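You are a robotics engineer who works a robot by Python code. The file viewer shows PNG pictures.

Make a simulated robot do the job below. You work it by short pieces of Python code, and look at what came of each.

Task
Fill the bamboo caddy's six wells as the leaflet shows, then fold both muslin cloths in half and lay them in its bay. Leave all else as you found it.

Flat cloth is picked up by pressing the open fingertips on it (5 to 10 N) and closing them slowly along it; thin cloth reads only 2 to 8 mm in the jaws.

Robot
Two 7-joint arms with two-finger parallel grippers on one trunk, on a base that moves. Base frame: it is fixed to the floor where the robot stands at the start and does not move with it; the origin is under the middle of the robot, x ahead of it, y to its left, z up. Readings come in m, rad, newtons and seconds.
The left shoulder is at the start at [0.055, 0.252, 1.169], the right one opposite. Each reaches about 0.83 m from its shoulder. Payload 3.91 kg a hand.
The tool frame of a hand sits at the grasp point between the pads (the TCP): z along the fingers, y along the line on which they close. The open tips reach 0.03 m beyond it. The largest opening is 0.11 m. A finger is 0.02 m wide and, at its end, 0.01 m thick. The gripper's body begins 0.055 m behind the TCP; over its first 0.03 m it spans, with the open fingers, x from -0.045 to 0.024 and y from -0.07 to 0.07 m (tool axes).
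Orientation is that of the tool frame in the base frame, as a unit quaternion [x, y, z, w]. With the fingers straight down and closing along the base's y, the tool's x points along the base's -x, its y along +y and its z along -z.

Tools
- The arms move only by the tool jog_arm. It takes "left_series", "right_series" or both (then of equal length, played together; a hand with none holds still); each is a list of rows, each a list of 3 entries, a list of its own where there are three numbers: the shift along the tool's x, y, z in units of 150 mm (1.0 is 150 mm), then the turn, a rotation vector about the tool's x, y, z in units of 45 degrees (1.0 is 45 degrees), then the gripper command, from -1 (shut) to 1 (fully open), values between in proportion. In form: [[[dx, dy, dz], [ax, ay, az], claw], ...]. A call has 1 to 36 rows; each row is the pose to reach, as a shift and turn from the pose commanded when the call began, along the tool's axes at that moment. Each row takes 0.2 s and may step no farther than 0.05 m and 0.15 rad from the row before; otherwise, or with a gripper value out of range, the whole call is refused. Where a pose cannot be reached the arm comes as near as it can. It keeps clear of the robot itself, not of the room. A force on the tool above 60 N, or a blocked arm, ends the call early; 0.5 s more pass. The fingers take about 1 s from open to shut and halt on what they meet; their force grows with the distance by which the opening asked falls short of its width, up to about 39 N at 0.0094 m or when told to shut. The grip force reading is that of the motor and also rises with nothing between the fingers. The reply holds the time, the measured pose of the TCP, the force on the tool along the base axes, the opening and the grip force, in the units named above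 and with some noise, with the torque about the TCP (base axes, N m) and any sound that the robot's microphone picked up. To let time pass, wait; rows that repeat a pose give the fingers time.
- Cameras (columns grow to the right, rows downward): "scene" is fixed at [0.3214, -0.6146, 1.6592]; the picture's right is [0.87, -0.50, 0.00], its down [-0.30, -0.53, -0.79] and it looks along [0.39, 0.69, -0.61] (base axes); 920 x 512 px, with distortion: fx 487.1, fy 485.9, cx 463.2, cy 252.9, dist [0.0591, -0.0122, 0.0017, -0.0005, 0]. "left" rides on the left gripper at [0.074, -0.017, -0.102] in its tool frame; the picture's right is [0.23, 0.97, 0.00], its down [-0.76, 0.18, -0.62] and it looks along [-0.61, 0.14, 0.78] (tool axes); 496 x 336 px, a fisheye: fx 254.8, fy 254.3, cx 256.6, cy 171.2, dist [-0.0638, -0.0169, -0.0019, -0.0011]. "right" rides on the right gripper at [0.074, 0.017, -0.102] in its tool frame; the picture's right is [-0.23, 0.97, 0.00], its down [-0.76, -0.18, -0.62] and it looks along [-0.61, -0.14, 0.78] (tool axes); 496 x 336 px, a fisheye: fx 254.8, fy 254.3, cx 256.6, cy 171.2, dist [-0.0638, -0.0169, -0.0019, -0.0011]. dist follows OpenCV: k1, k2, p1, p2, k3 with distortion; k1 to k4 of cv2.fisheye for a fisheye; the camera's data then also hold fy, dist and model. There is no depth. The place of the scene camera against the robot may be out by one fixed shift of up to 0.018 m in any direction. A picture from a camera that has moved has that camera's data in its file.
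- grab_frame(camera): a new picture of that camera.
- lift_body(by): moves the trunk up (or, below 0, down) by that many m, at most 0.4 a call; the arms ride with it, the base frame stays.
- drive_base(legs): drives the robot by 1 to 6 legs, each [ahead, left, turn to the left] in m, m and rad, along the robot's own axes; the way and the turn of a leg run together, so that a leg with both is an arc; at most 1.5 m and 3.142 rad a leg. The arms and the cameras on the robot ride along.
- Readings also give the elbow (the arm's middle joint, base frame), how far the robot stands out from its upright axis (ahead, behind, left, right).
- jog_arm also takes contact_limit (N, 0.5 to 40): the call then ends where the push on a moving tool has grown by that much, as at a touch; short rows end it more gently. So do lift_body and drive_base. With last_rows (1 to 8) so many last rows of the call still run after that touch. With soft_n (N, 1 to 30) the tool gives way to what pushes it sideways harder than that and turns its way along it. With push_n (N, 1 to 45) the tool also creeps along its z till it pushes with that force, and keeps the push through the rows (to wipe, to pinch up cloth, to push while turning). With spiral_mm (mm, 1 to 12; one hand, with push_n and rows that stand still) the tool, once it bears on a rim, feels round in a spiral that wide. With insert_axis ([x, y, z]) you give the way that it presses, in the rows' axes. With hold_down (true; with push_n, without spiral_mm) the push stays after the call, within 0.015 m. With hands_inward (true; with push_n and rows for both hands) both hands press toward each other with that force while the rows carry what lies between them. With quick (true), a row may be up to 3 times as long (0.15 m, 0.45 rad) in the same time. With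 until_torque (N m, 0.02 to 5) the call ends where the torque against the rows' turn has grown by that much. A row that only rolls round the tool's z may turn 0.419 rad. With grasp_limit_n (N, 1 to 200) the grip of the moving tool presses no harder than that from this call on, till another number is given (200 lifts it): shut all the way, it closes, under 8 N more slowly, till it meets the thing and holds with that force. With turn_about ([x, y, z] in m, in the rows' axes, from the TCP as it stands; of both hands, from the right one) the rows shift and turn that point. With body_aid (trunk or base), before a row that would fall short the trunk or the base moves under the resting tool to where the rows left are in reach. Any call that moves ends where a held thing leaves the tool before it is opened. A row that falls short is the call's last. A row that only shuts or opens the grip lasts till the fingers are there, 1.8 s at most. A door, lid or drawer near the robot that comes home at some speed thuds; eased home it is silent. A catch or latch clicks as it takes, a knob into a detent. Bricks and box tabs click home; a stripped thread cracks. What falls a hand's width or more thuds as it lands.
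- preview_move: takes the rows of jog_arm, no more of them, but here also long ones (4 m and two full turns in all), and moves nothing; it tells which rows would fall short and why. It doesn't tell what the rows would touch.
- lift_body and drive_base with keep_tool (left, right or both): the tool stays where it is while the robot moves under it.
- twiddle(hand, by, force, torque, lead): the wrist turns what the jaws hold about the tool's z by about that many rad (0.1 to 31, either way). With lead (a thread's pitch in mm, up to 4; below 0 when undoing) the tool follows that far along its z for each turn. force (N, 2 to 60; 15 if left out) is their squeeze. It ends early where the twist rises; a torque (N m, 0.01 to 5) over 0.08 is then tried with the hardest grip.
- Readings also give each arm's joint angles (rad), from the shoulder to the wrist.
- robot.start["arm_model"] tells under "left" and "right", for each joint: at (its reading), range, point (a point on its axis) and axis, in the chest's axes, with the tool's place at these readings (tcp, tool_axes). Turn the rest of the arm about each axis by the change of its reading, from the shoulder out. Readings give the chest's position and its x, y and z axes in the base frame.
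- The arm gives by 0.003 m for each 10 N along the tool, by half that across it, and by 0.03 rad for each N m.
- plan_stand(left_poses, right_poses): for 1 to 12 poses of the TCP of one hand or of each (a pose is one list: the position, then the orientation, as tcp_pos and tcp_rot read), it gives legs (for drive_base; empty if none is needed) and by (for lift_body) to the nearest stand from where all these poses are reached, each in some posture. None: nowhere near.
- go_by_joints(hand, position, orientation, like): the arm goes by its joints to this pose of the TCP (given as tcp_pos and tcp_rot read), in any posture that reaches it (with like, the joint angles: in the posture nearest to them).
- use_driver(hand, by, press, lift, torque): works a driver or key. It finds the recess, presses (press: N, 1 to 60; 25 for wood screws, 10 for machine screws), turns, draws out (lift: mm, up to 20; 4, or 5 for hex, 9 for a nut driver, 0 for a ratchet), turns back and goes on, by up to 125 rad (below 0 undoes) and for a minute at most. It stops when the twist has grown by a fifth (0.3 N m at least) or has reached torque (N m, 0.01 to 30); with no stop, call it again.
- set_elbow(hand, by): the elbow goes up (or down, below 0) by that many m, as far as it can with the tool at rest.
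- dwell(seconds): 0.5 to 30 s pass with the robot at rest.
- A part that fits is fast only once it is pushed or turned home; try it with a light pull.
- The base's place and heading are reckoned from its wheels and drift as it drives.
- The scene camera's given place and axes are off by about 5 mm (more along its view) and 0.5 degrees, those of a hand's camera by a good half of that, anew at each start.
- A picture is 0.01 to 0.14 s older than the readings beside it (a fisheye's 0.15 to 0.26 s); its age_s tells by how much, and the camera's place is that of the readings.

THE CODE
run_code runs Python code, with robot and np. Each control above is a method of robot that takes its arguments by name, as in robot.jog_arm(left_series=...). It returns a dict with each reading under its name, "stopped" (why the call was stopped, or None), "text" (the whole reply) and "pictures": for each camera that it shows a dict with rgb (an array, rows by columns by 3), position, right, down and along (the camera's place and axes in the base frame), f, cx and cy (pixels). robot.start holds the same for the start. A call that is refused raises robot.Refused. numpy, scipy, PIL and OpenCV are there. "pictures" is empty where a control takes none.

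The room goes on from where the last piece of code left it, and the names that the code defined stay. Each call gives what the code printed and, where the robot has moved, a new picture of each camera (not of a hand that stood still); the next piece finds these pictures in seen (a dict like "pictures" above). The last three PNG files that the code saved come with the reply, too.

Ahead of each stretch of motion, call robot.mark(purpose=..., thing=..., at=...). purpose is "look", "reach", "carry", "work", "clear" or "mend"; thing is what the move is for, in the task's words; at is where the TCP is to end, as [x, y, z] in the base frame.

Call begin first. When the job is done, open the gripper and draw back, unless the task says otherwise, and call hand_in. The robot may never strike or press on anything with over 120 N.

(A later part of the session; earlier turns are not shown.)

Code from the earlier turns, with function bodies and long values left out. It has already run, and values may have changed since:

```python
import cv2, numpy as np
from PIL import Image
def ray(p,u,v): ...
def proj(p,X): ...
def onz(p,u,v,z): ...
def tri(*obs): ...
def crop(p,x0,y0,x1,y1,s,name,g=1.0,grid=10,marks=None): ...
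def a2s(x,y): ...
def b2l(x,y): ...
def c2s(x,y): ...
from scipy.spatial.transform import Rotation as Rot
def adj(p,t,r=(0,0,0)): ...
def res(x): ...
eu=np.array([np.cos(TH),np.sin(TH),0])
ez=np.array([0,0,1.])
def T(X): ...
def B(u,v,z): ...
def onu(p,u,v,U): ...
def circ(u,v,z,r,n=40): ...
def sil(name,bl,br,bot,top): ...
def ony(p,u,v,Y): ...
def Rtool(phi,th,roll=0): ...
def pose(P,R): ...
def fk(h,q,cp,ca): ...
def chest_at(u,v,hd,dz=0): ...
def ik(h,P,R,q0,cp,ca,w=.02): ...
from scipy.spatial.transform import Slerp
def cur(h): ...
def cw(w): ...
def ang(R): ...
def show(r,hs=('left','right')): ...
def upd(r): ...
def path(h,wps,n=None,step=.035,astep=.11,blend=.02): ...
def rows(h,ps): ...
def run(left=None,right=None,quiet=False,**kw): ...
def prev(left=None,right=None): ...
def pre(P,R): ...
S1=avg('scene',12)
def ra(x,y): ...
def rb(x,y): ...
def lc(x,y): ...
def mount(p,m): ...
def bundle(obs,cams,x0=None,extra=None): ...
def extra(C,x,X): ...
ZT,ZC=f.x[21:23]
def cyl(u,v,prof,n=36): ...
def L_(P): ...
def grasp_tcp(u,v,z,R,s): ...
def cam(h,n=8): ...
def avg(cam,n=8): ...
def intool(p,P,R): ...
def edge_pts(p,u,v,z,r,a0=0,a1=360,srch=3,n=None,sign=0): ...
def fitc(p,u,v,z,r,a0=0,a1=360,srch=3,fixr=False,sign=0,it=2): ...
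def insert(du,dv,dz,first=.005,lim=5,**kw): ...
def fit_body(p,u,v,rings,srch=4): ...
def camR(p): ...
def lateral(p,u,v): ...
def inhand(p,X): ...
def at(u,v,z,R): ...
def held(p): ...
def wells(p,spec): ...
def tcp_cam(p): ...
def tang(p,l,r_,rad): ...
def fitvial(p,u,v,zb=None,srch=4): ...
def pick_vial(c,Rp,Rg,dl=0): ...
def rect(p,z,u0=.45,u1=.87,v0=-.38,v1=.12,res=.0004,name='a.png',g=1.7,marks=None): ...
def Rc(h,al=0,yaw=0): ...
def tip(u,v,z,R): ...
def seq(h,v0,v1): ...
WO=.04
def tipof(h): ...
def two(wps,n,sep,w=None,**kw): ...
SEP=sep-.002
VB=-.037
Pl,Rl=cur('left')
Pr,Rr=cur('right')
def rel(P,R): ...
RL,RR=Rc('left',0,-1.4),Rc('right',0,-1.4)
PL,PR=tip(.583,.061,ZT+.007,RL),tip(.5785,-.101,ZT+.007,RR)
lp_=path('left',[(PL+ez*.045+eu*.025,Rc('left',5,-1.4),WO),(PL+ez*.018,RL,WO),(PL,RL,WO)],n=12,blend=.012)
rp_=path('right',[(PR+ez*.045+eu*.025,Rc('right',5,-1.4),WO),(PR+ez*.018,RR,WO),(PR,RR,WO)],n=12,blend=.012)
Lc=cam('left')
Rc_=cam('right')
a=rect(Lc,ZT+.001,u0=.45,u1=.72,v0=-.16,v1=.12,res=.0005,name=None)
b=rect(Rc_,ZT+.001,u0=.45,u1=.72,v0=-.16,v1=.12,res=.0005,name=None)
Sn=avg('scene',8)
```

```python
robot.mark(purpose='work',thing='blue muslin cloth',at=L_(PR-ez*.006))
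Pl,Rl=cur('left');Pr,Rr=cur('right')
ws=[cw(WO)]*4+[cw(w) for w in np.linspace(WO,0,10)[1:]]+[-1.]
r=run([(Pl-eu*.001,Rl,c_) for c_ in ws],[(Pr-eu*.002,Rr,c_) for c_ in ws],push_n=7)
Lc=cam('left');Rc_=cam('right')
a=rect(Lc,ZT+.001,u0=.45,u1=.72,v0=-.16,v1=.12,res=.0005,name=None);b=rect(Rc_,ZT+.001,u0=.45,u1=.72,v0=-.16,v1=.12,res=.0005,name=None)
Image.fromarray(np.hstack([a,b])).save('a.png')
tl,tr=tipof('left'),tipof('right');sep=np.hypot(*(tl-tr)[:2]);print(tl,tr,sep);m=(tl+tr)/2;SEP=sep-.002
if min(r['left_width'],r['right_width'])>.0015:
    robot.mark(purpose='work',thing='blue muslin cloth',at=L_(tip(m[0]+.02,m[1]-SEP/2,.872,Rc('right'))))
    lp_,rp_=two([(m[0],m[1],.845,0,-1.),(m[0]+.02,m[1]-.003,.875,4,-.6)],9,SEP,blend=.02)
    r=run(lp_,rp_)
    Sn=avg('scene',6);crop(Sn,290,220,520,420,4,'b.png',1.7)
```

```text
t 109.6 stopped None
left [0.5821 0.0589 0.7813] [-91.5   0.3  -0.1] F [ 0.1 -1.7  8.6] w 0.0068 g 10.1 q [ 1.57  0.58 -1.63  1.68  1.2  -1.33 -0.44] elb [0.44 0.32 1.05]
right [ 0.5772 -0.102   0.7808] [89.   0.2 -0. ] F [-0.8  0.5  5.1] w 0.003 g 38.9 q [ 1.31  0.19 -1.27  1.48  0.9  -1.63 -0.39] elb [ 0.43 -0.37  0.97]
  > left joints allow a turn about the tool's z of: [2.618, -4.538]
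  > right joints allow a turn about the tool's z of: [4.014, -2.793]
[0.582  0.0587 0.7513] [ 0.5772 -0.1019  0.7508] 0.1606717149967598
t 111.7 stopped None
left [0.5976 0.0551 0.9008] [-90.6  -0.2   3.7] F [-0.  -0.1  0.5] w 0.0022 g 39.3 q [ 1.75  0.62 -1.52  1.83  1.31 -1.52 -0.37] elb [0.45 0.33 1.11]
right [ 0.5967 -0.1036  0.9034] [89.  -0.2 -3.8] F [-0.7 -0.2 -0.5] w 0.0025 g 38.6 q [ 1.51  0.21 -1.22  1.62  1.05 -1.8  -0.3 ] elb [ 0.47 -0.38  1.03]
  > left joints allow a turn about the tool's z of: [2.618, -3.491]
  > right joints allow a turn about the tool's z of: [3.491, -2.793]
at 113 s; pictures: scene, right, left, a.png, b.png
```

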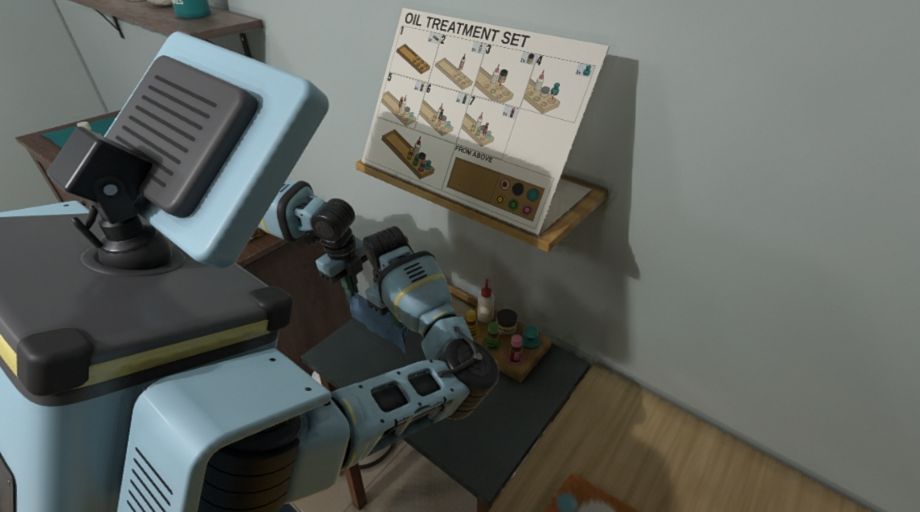

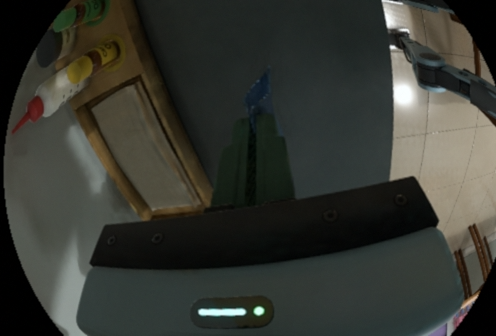

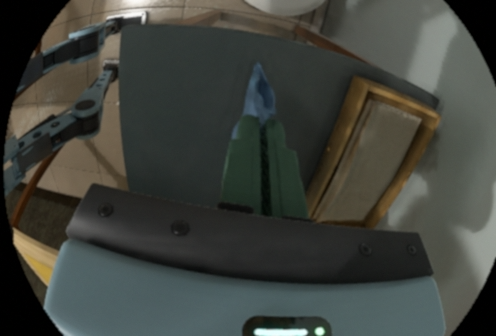

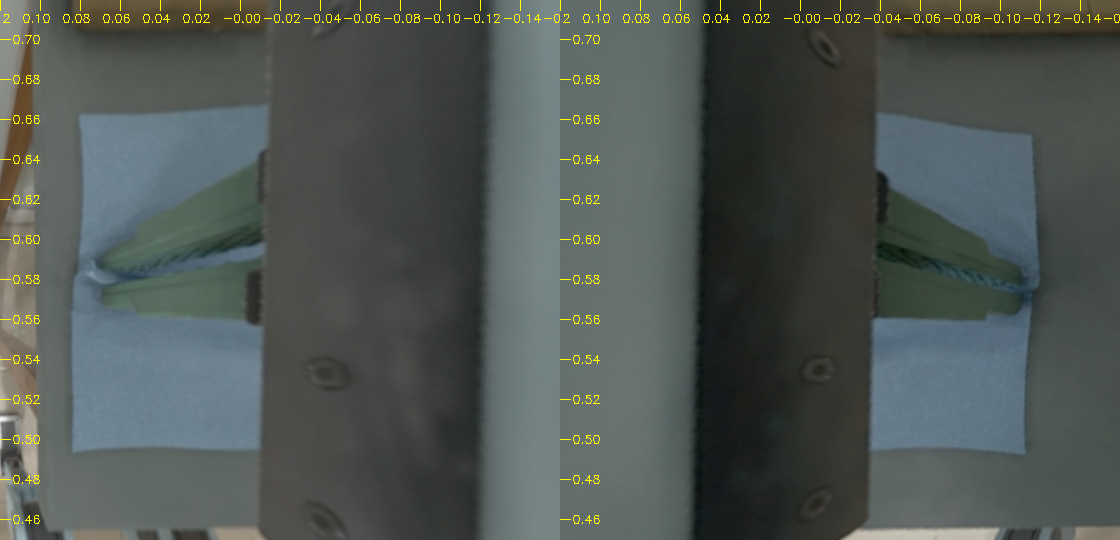

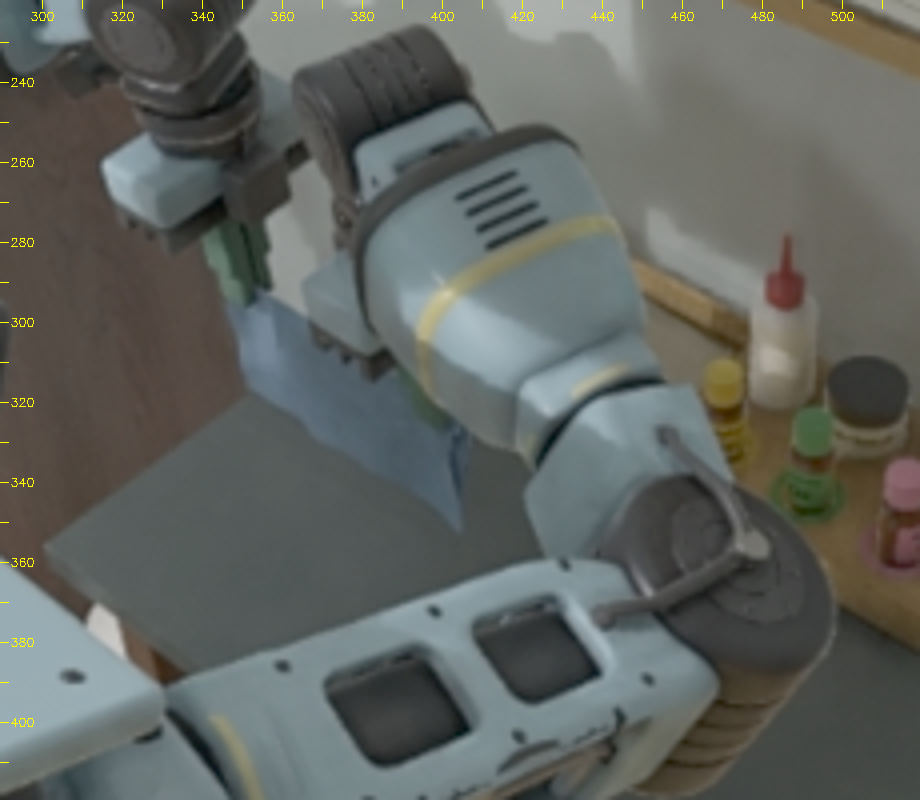

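```python
VB=-.039;DZ=.004
robot.mark(purpose='carry',thing='blue muslin cloth',at=L_(tip(.751,VB-SEP/2,.781,Rc('right',29))))
lp_,rp_=two([(.72,VB,.886,20,.8),(.805,VB,.880,30,.8),(.825,VB,.852+DZ,31,.8)],15,SEP,blend=.025,wt=[1,1.2,1.6])
prev(lp_,rp_);r=run(lp_,rp_)
print(tipof('left'),tipof('right'))
Lc=cam('left');Rc_=cam('right')
crop(Lc,150,0,400,200,4,'a.png',1.8);crop(Rc_,130,0,380,200,4,'c.png',1.8)
```

```text
every row is in reach
t 117.4 stopped None
left [0.8071 0.0417 0.8843] [-89.1   0.4  30.8] F [-0.6  0.2  1.1] w 0.0022 g 39.1 q [ 1.75  0.33 -1.55  1.14  0.95 -1.09 -0.59] elb [0.48 0.24 1.1 ]
right [ 0.8111 -0.1184  0.8811] [ 91.2  -0.5 -30.9] F [0.1 0.2 0. ] w 0.0025 g 39.2 q [ 1.62  0.04 -1.27  0.9   0.7  -1.2  -0.7 ] elb [ 0.48 -0.32  1.06]
  > left joints allow a turn about the tool's z of: [2.618, -4.363]
  > right joints allow a turn about the tool's z of: [4.189, -2.443]
[0.8225 0.0418 0.8585] [ 0.8266 -0.1183  0.8554]
at 118 s; pictures: scene, right, left, a.png, c.png
```

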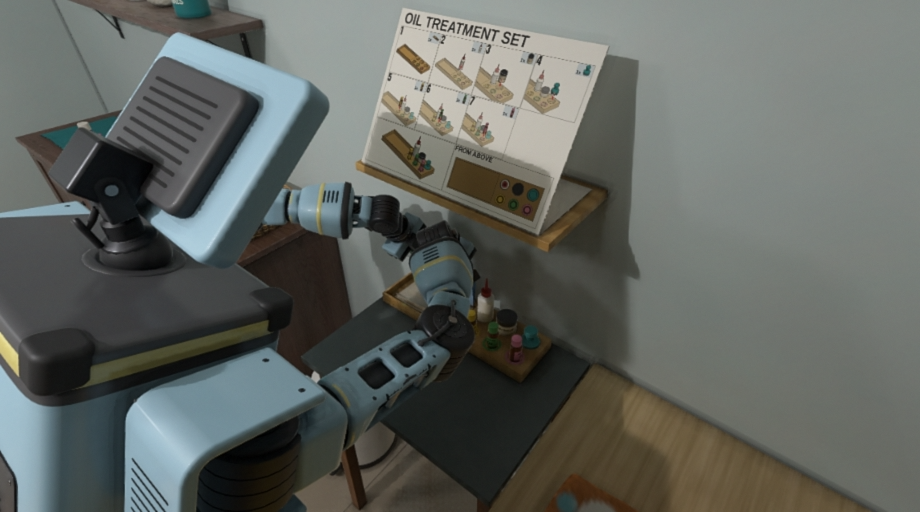

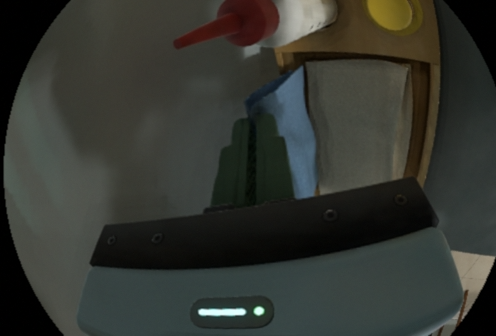

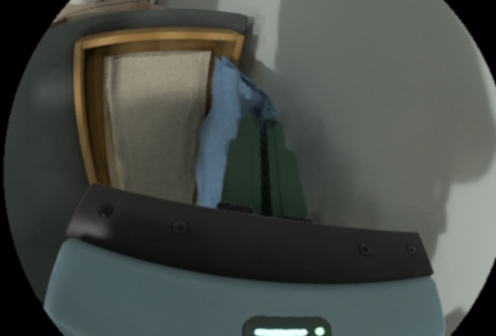

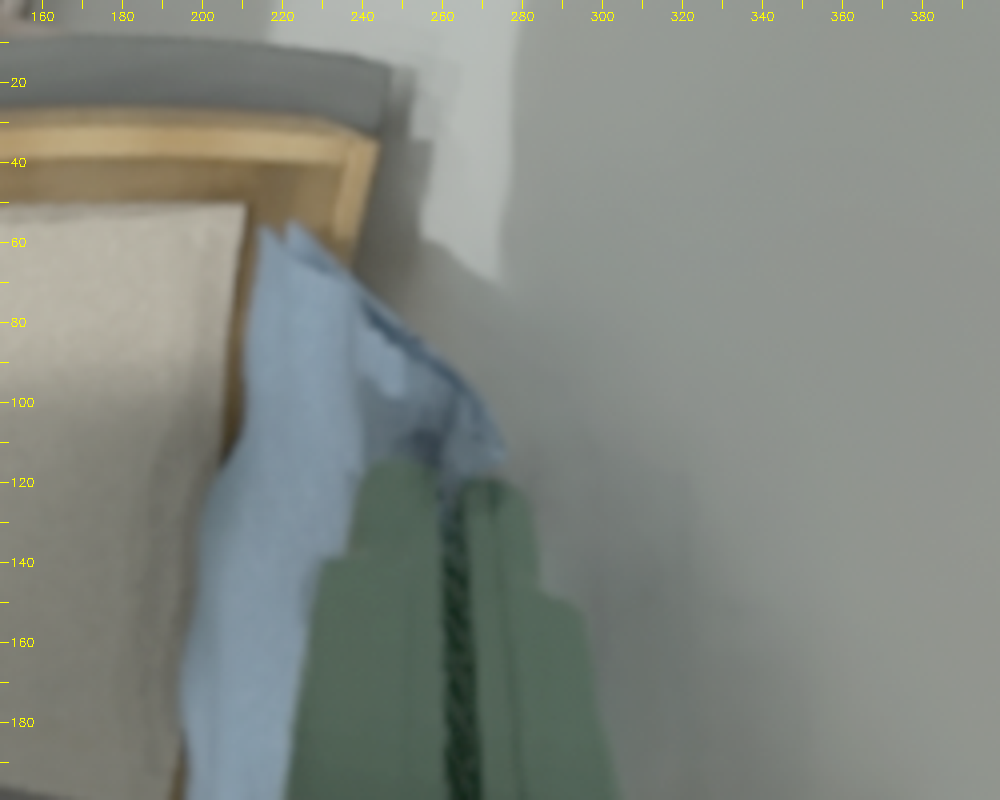

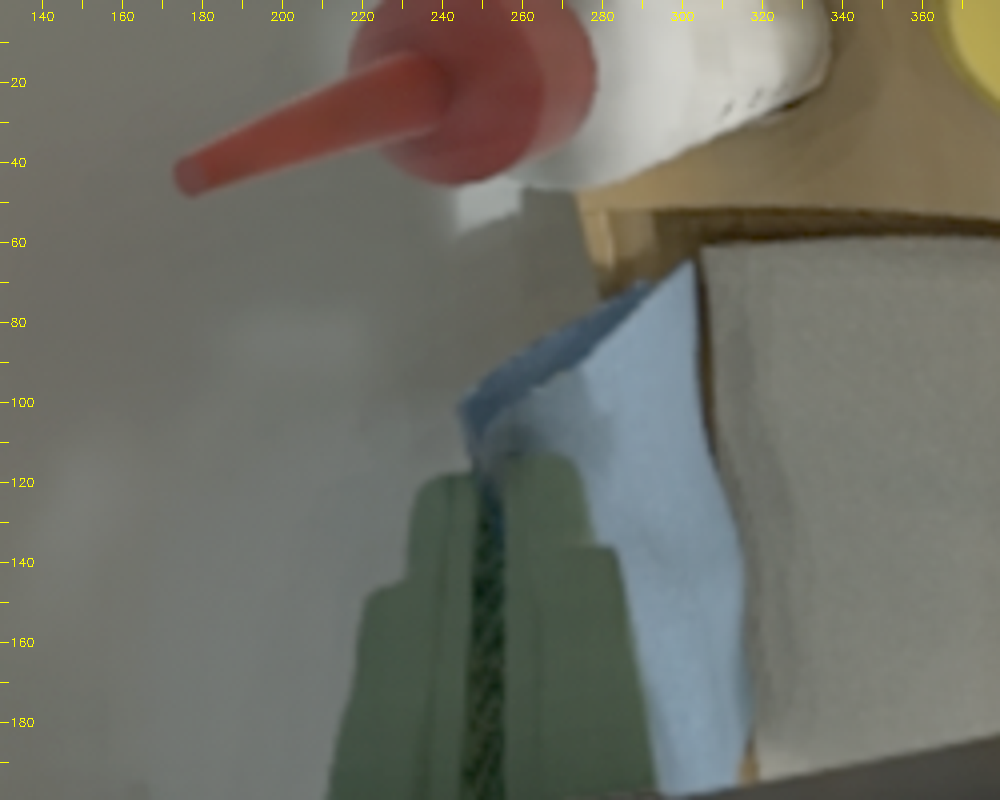

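```python
for n,p,q in[('L near',Lc,(214.5,56)),('L far',Lc,(222,55)),('L mid',Lc,(195,175)),('R near',Rc_,(302.5,64)),('R far',Rc_,(291,69.5)),('R mid',Rc_,(317,170))]: print(n,T(onz(p,*q,.774)))
for n,p,q,z in[('L rim in',Lc,(235.5,40.5),ZC),('R rim in',Rc_,(282,52),ZC),('beige L',Lc,(210.5,50.5),.759),('beige R',Rc_,(304.5,61),.759)]: print(n,T(onz(p,*q,z)))
```

```text
L near [0.8254 0.0641 0.774 ]
L far [0.8318 0.0653 0.774 ]
L mid [ 0.8247 -0.0628  0.774 ]
R near [ 0.8249 -0.1332  0.774 ]
R far [ 0.8362 -0.128   0.774 ]
R mid [ 0.8231 -0.0207  0.774 ]
L rim in [0.8395 0.0796 0.7766]
R rim in [ 0.8401 -0.1449  0.7766]
beige L [0.8273 0.0652 0.759 ]
beige R [ 0.8291 -0.1314  0.759 ]
at 118 s; pictures: none, as the robot has not moved
```

```python
lp_,rp_=two([(.825,VB,.846,31,.8),(.811,VB,.836,31,.8),(.792,VB,.818,30,.8),(.768,VB,.796,30,.8),(.749,VB,.781,29,.8)],14,SEP,blend=.004,ease=1.5)
r=run(lp_,rp_)
print(tipof('left'),tipof('right'))
Lc=cam('left');Rc_=cam('right')
crop(Lc,150,0,400,200,4,'a.png',1.8);crop(Rc_,130,0,380,200,4,'c.png',2.)
```

```text
t 121.2 stopped None
left [0.7345 0.0391 0.804 ] [-89.    0.6  29.3] F [-0.4 -0.4  0.5] w 0.0022 g 39.1 q [ 1.62  0.42 -1.63  1.39  0.78 -1.08 -0.36] elb [0.46 0.27 1.06]
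right [ 0.7359 -0.1177  0.8071] [ 90.7  -0.5 -29. ] F [-0.3  0.4  0.1] w 0.0025 g 39.2 q [ 1.46  0.16 -1.36  1.2   0.6  -1.25 -0.48] elb [ 0.46 -0.36  1.01]
  > left joints allow a turn about the tool's z of: [3.142, -4.363]
  > right joints allow a turn about the tool's z of: [4.014, -2.967]
[0.7491 0.0391 0.7778] [ 0.7504 -0.1177  0.7809]
at 122 s; pictures: scene, right, left, a.png, c.png
```

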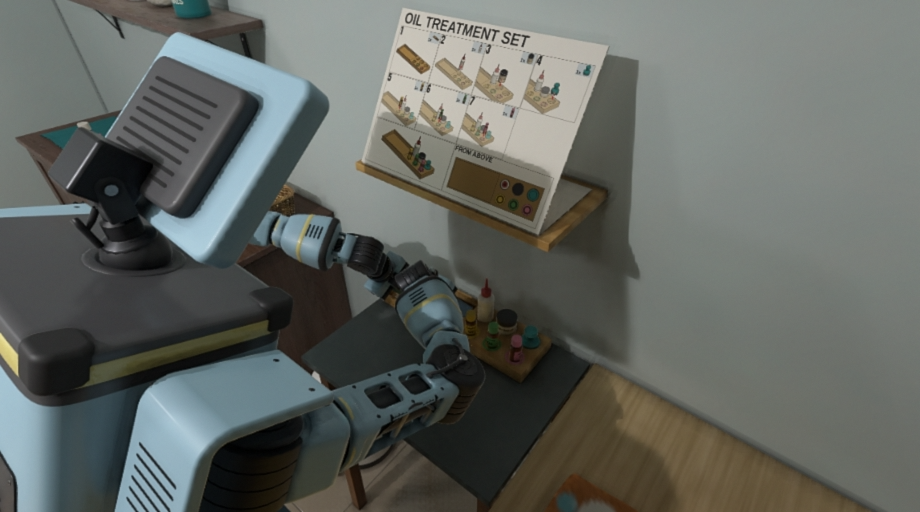

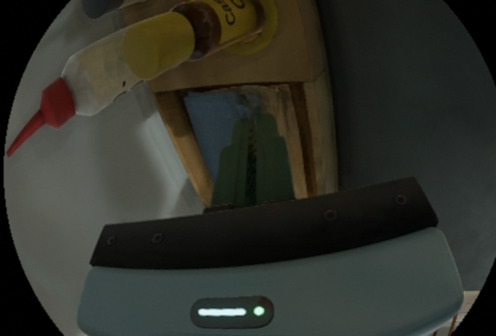

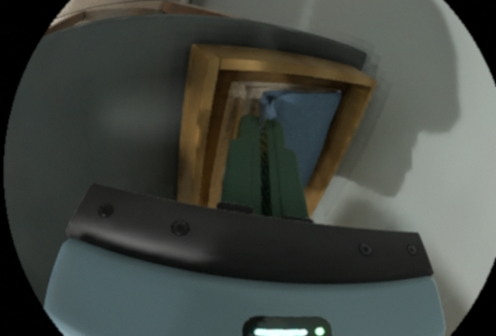

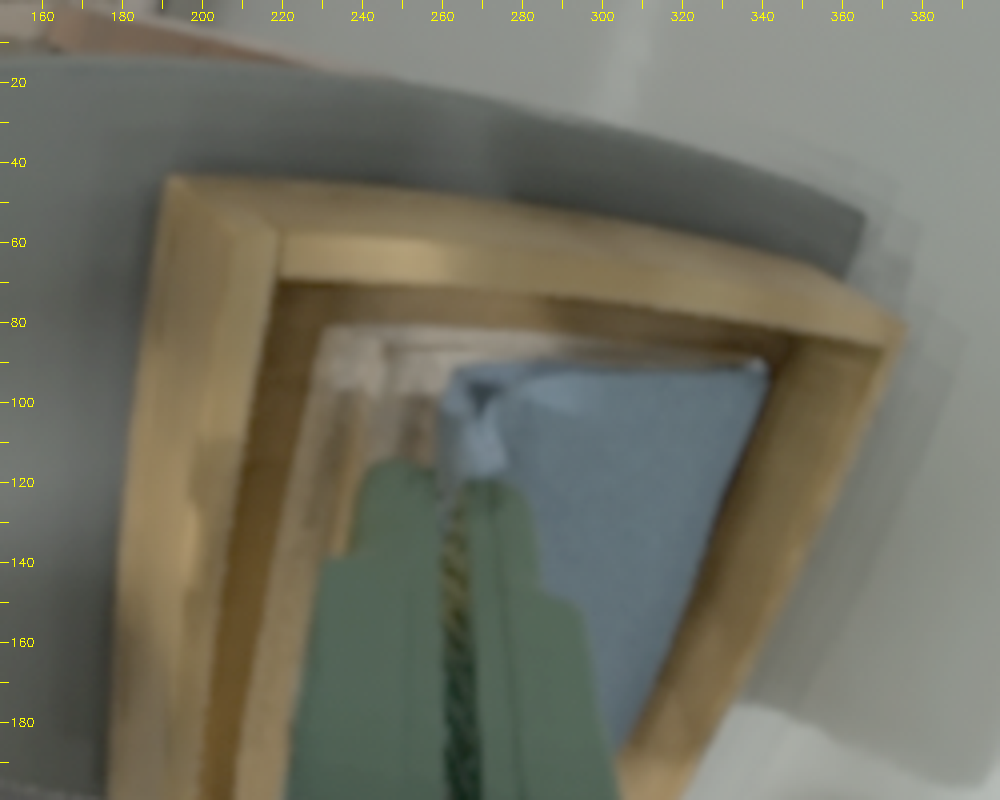

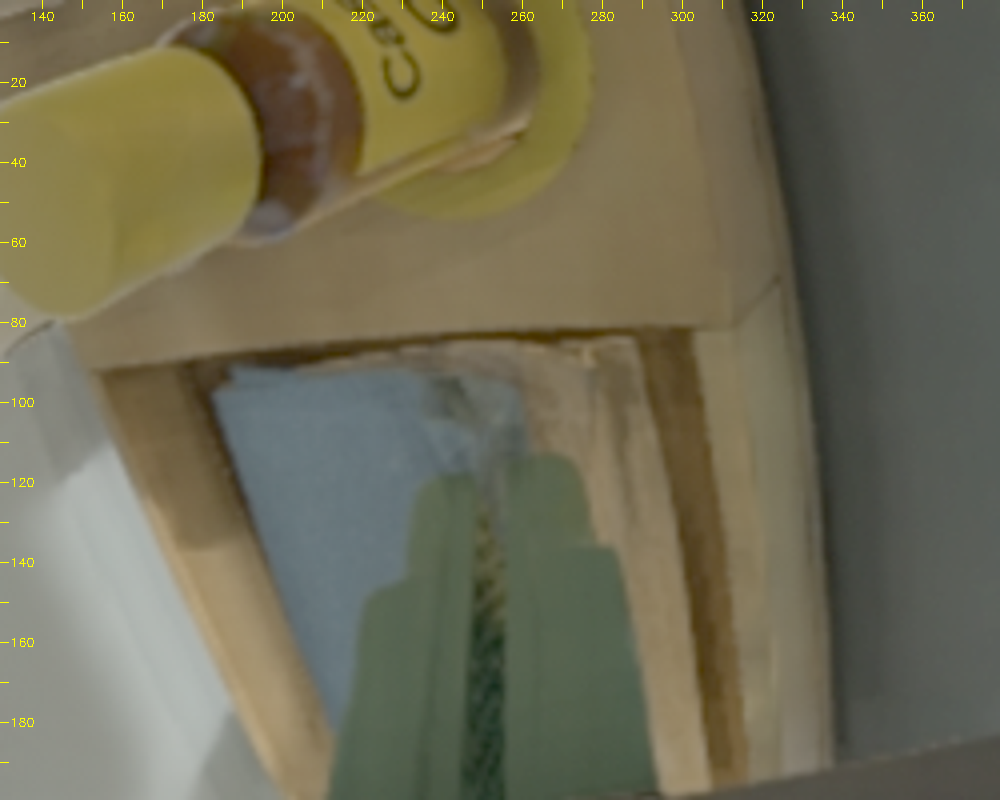

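```python
Pl,Rl=cur('left');Pr,Rr=cur('right')
def rel2(h,P,R,v):
    a=[(P+ez*.001,R,cw(.01)),(P+ez*.003,R,cw(.018)),(P+ez*.004-R.apply([0,0,.004]),R,cw(.02)),(P+ez*.004-R.apply([0,0,.014]),R,cw(.02)),(P+ez*.004-R.apply([0,0,.03]),R,cw(.024)),(P+ez*.004-R.apply([0,0,.05]),R,cw(.03))]
    P0=a[-1][0];P1=B(.60,v,.905);sl=Slerp([0,1],Rot.concatenate([R,Rc(h,10)]))
    for t in(.2,.42,.64,.83,.95,1.): a.append((P0+(P1-P0)*t+ez*.012*np.sin(np.pi*t),sl(t),cw(.03+.08*t)))
    return a
robot.mark(purpose='clear',thing='blue muslin cloth',at=L_(B(.60,-.14,.905)))
lp_,rp_=rel2('left',Pl,Rl,.06),rel2('right',Pr,Rr,-.14)
prev(lp_,rp_);r=run(lp_,rp_)
Lc=cam('left');Rc_=cam('right');Sn=avg('scene',10)
a=rect(Lc,.763,u0=.69,u1=.87,v0=-.17,v1=.1,res=.0004,name=None);b=rect(Rc_,.763,u0=.69,u1=.87,v0=-.17,v1=.1,res=.0004,name=None)
Image.fromarray(np.hstack([a,b])).save('b.png')
crop(Sn,370,250,570,400,6,'c.png',1.7)
crop(Rc_,10,0,260,230,4,'a.png',2.)
```

```text
every row is in reach
t 124.5 stopped None
left [0.6016 0.0624 0.9056] [-90.1  -0.   10.2] F [0.7 0.2 0.5] w 0.1101 g 0.0 q [ 1.76  0.66 -1.53  1.91  1.2  -1.48 -0.31] elb [0.44 0.34 1.11]
right [ 0.6026 -0.1422  0.9026] [ 90.2   0.1 -10.1] F [-0.4  0.1 -0.6] w 0.11 g 0.1 q [ 1.49  0.34 -1.21  1.76  0.97 -1.76 -0.33] elb [ 0.46 -0.42  1.03]
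  > left joints allow a turn about the tool's z of: [2.793, -3.665]
  > right joints allow a turn about the tool's z of: [3.491, -2.793]
at 124 s; pictures: scene, right, left, b.png, c.png, a.png
```

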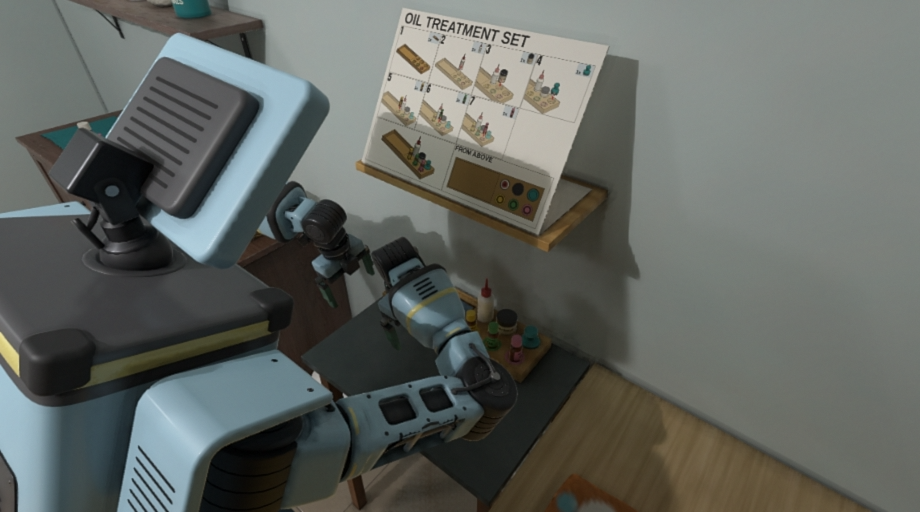

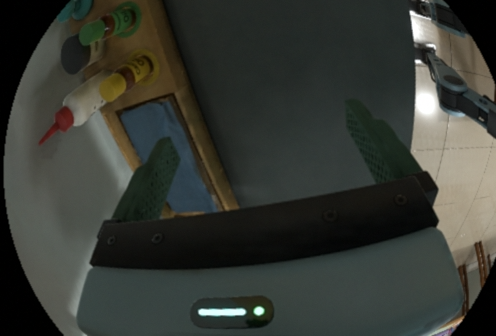

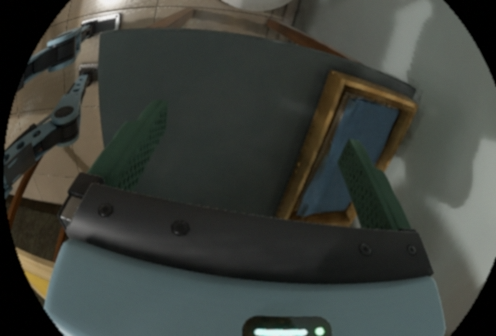

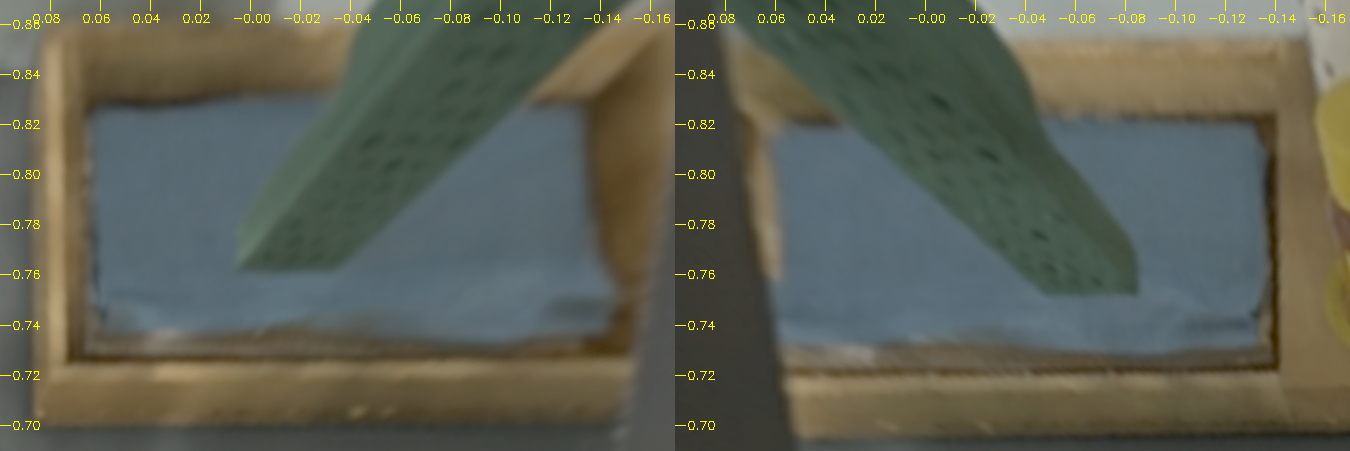

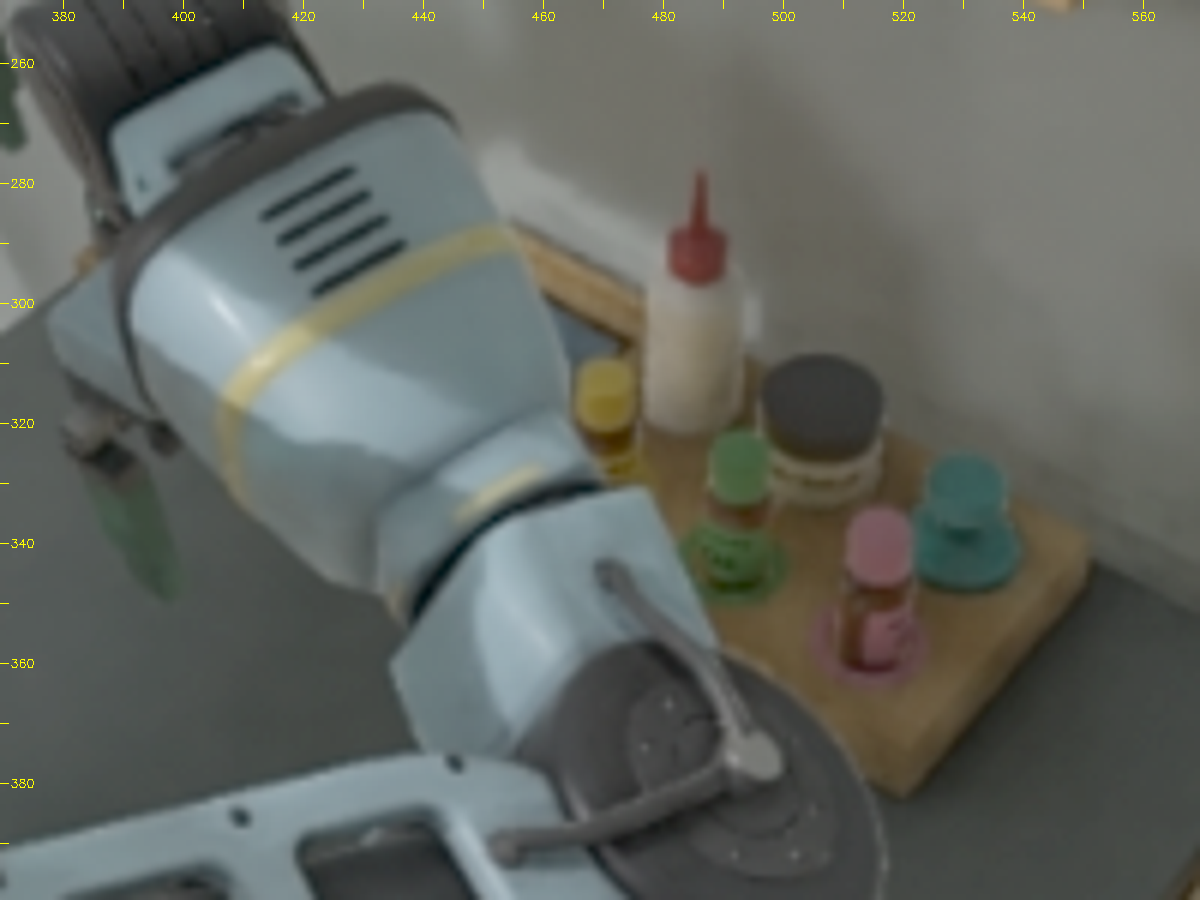

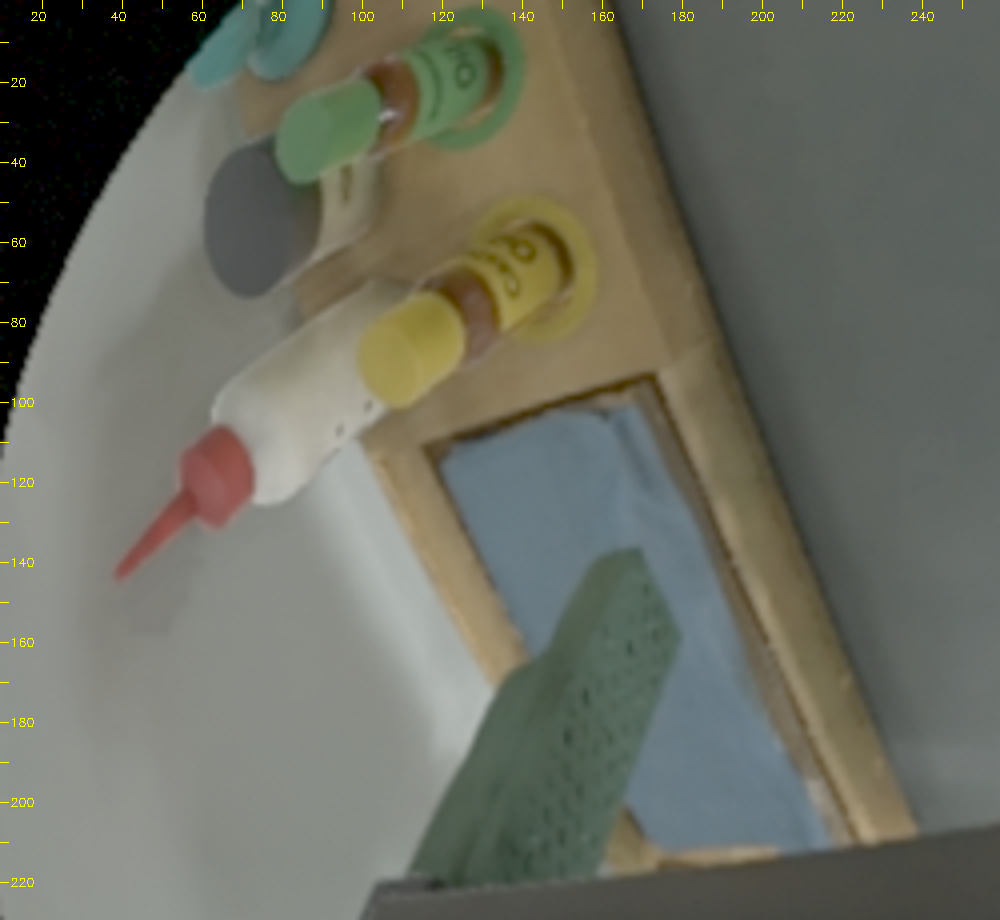

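```python
Sn=avg('scene',10)
def g_(p): return (((p['rgb'][:,330:700]/255.)**(1/1.5))*255).astype(np.uint8)
Image.fromarray(np.hstack([g_(S1),g_(Sn)])).resize((1480,1024),Image.BICUBIC).save('a.png')
Lc=cam('left');crop(Lc,260,50,440,240,6,'b.png',1.8)
```

```text
at 124 s; pictures: a.png, b.png
```

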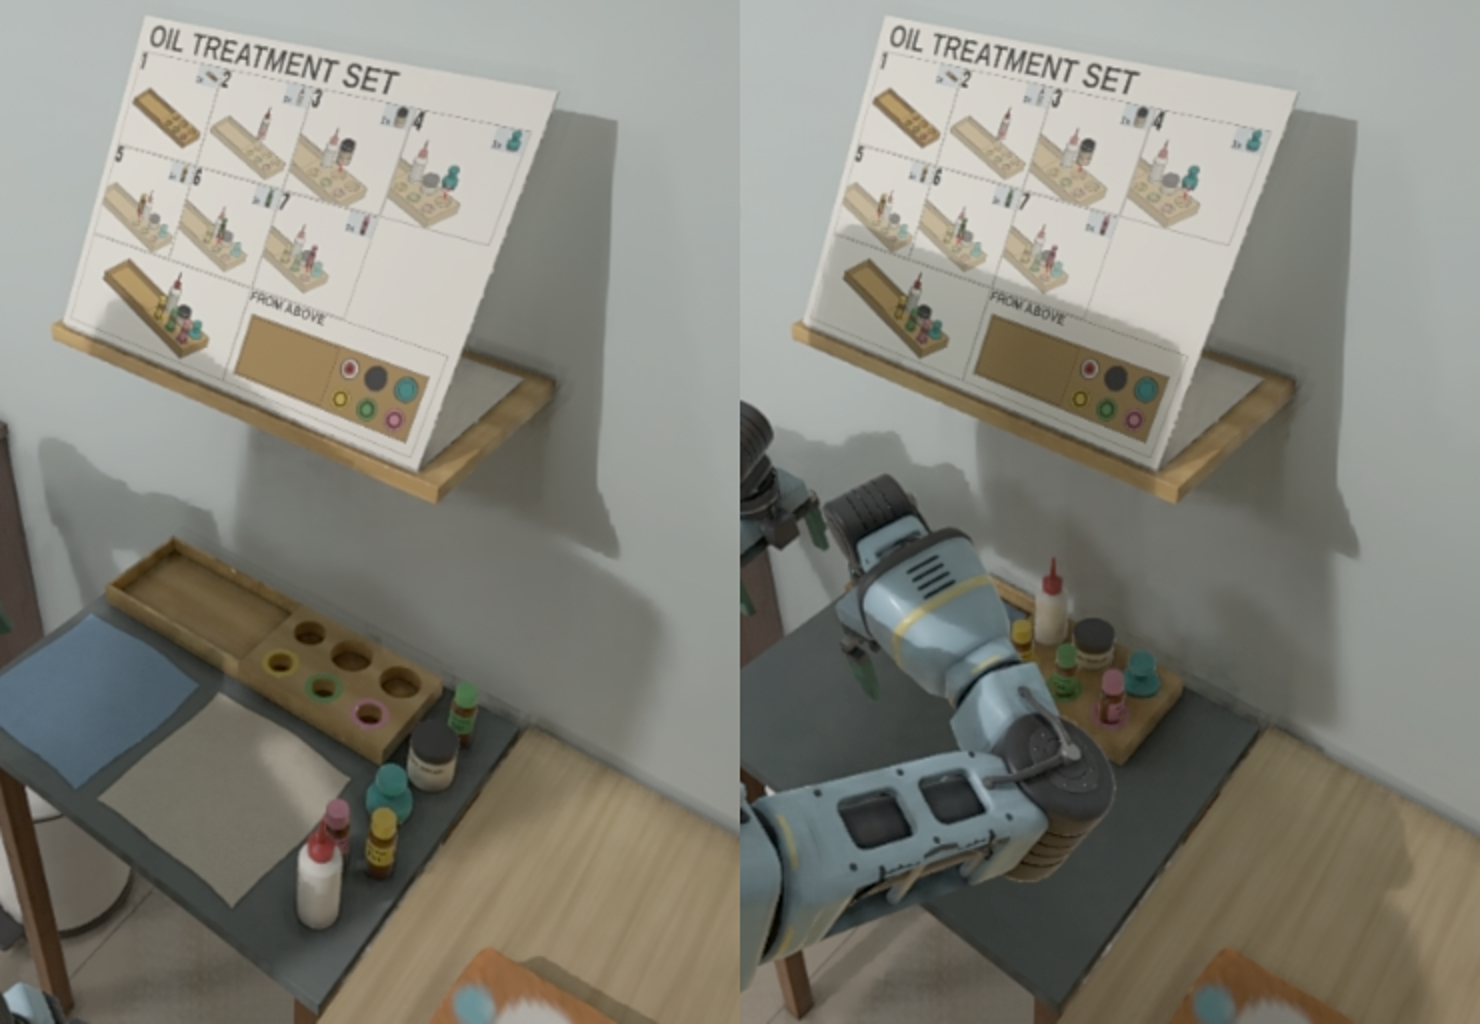

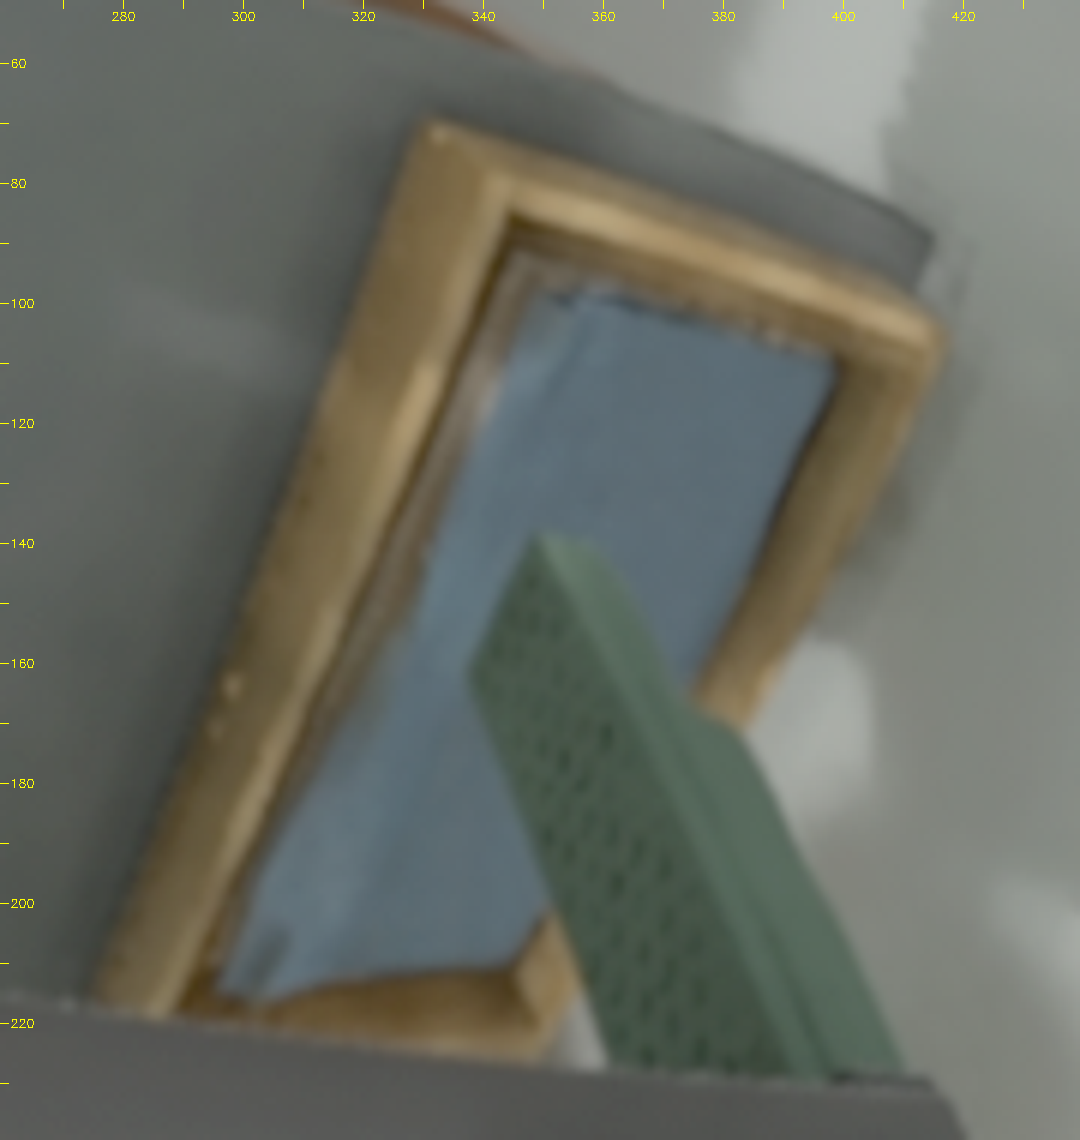

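Request:
hand_in()

```text
Handed in.
```

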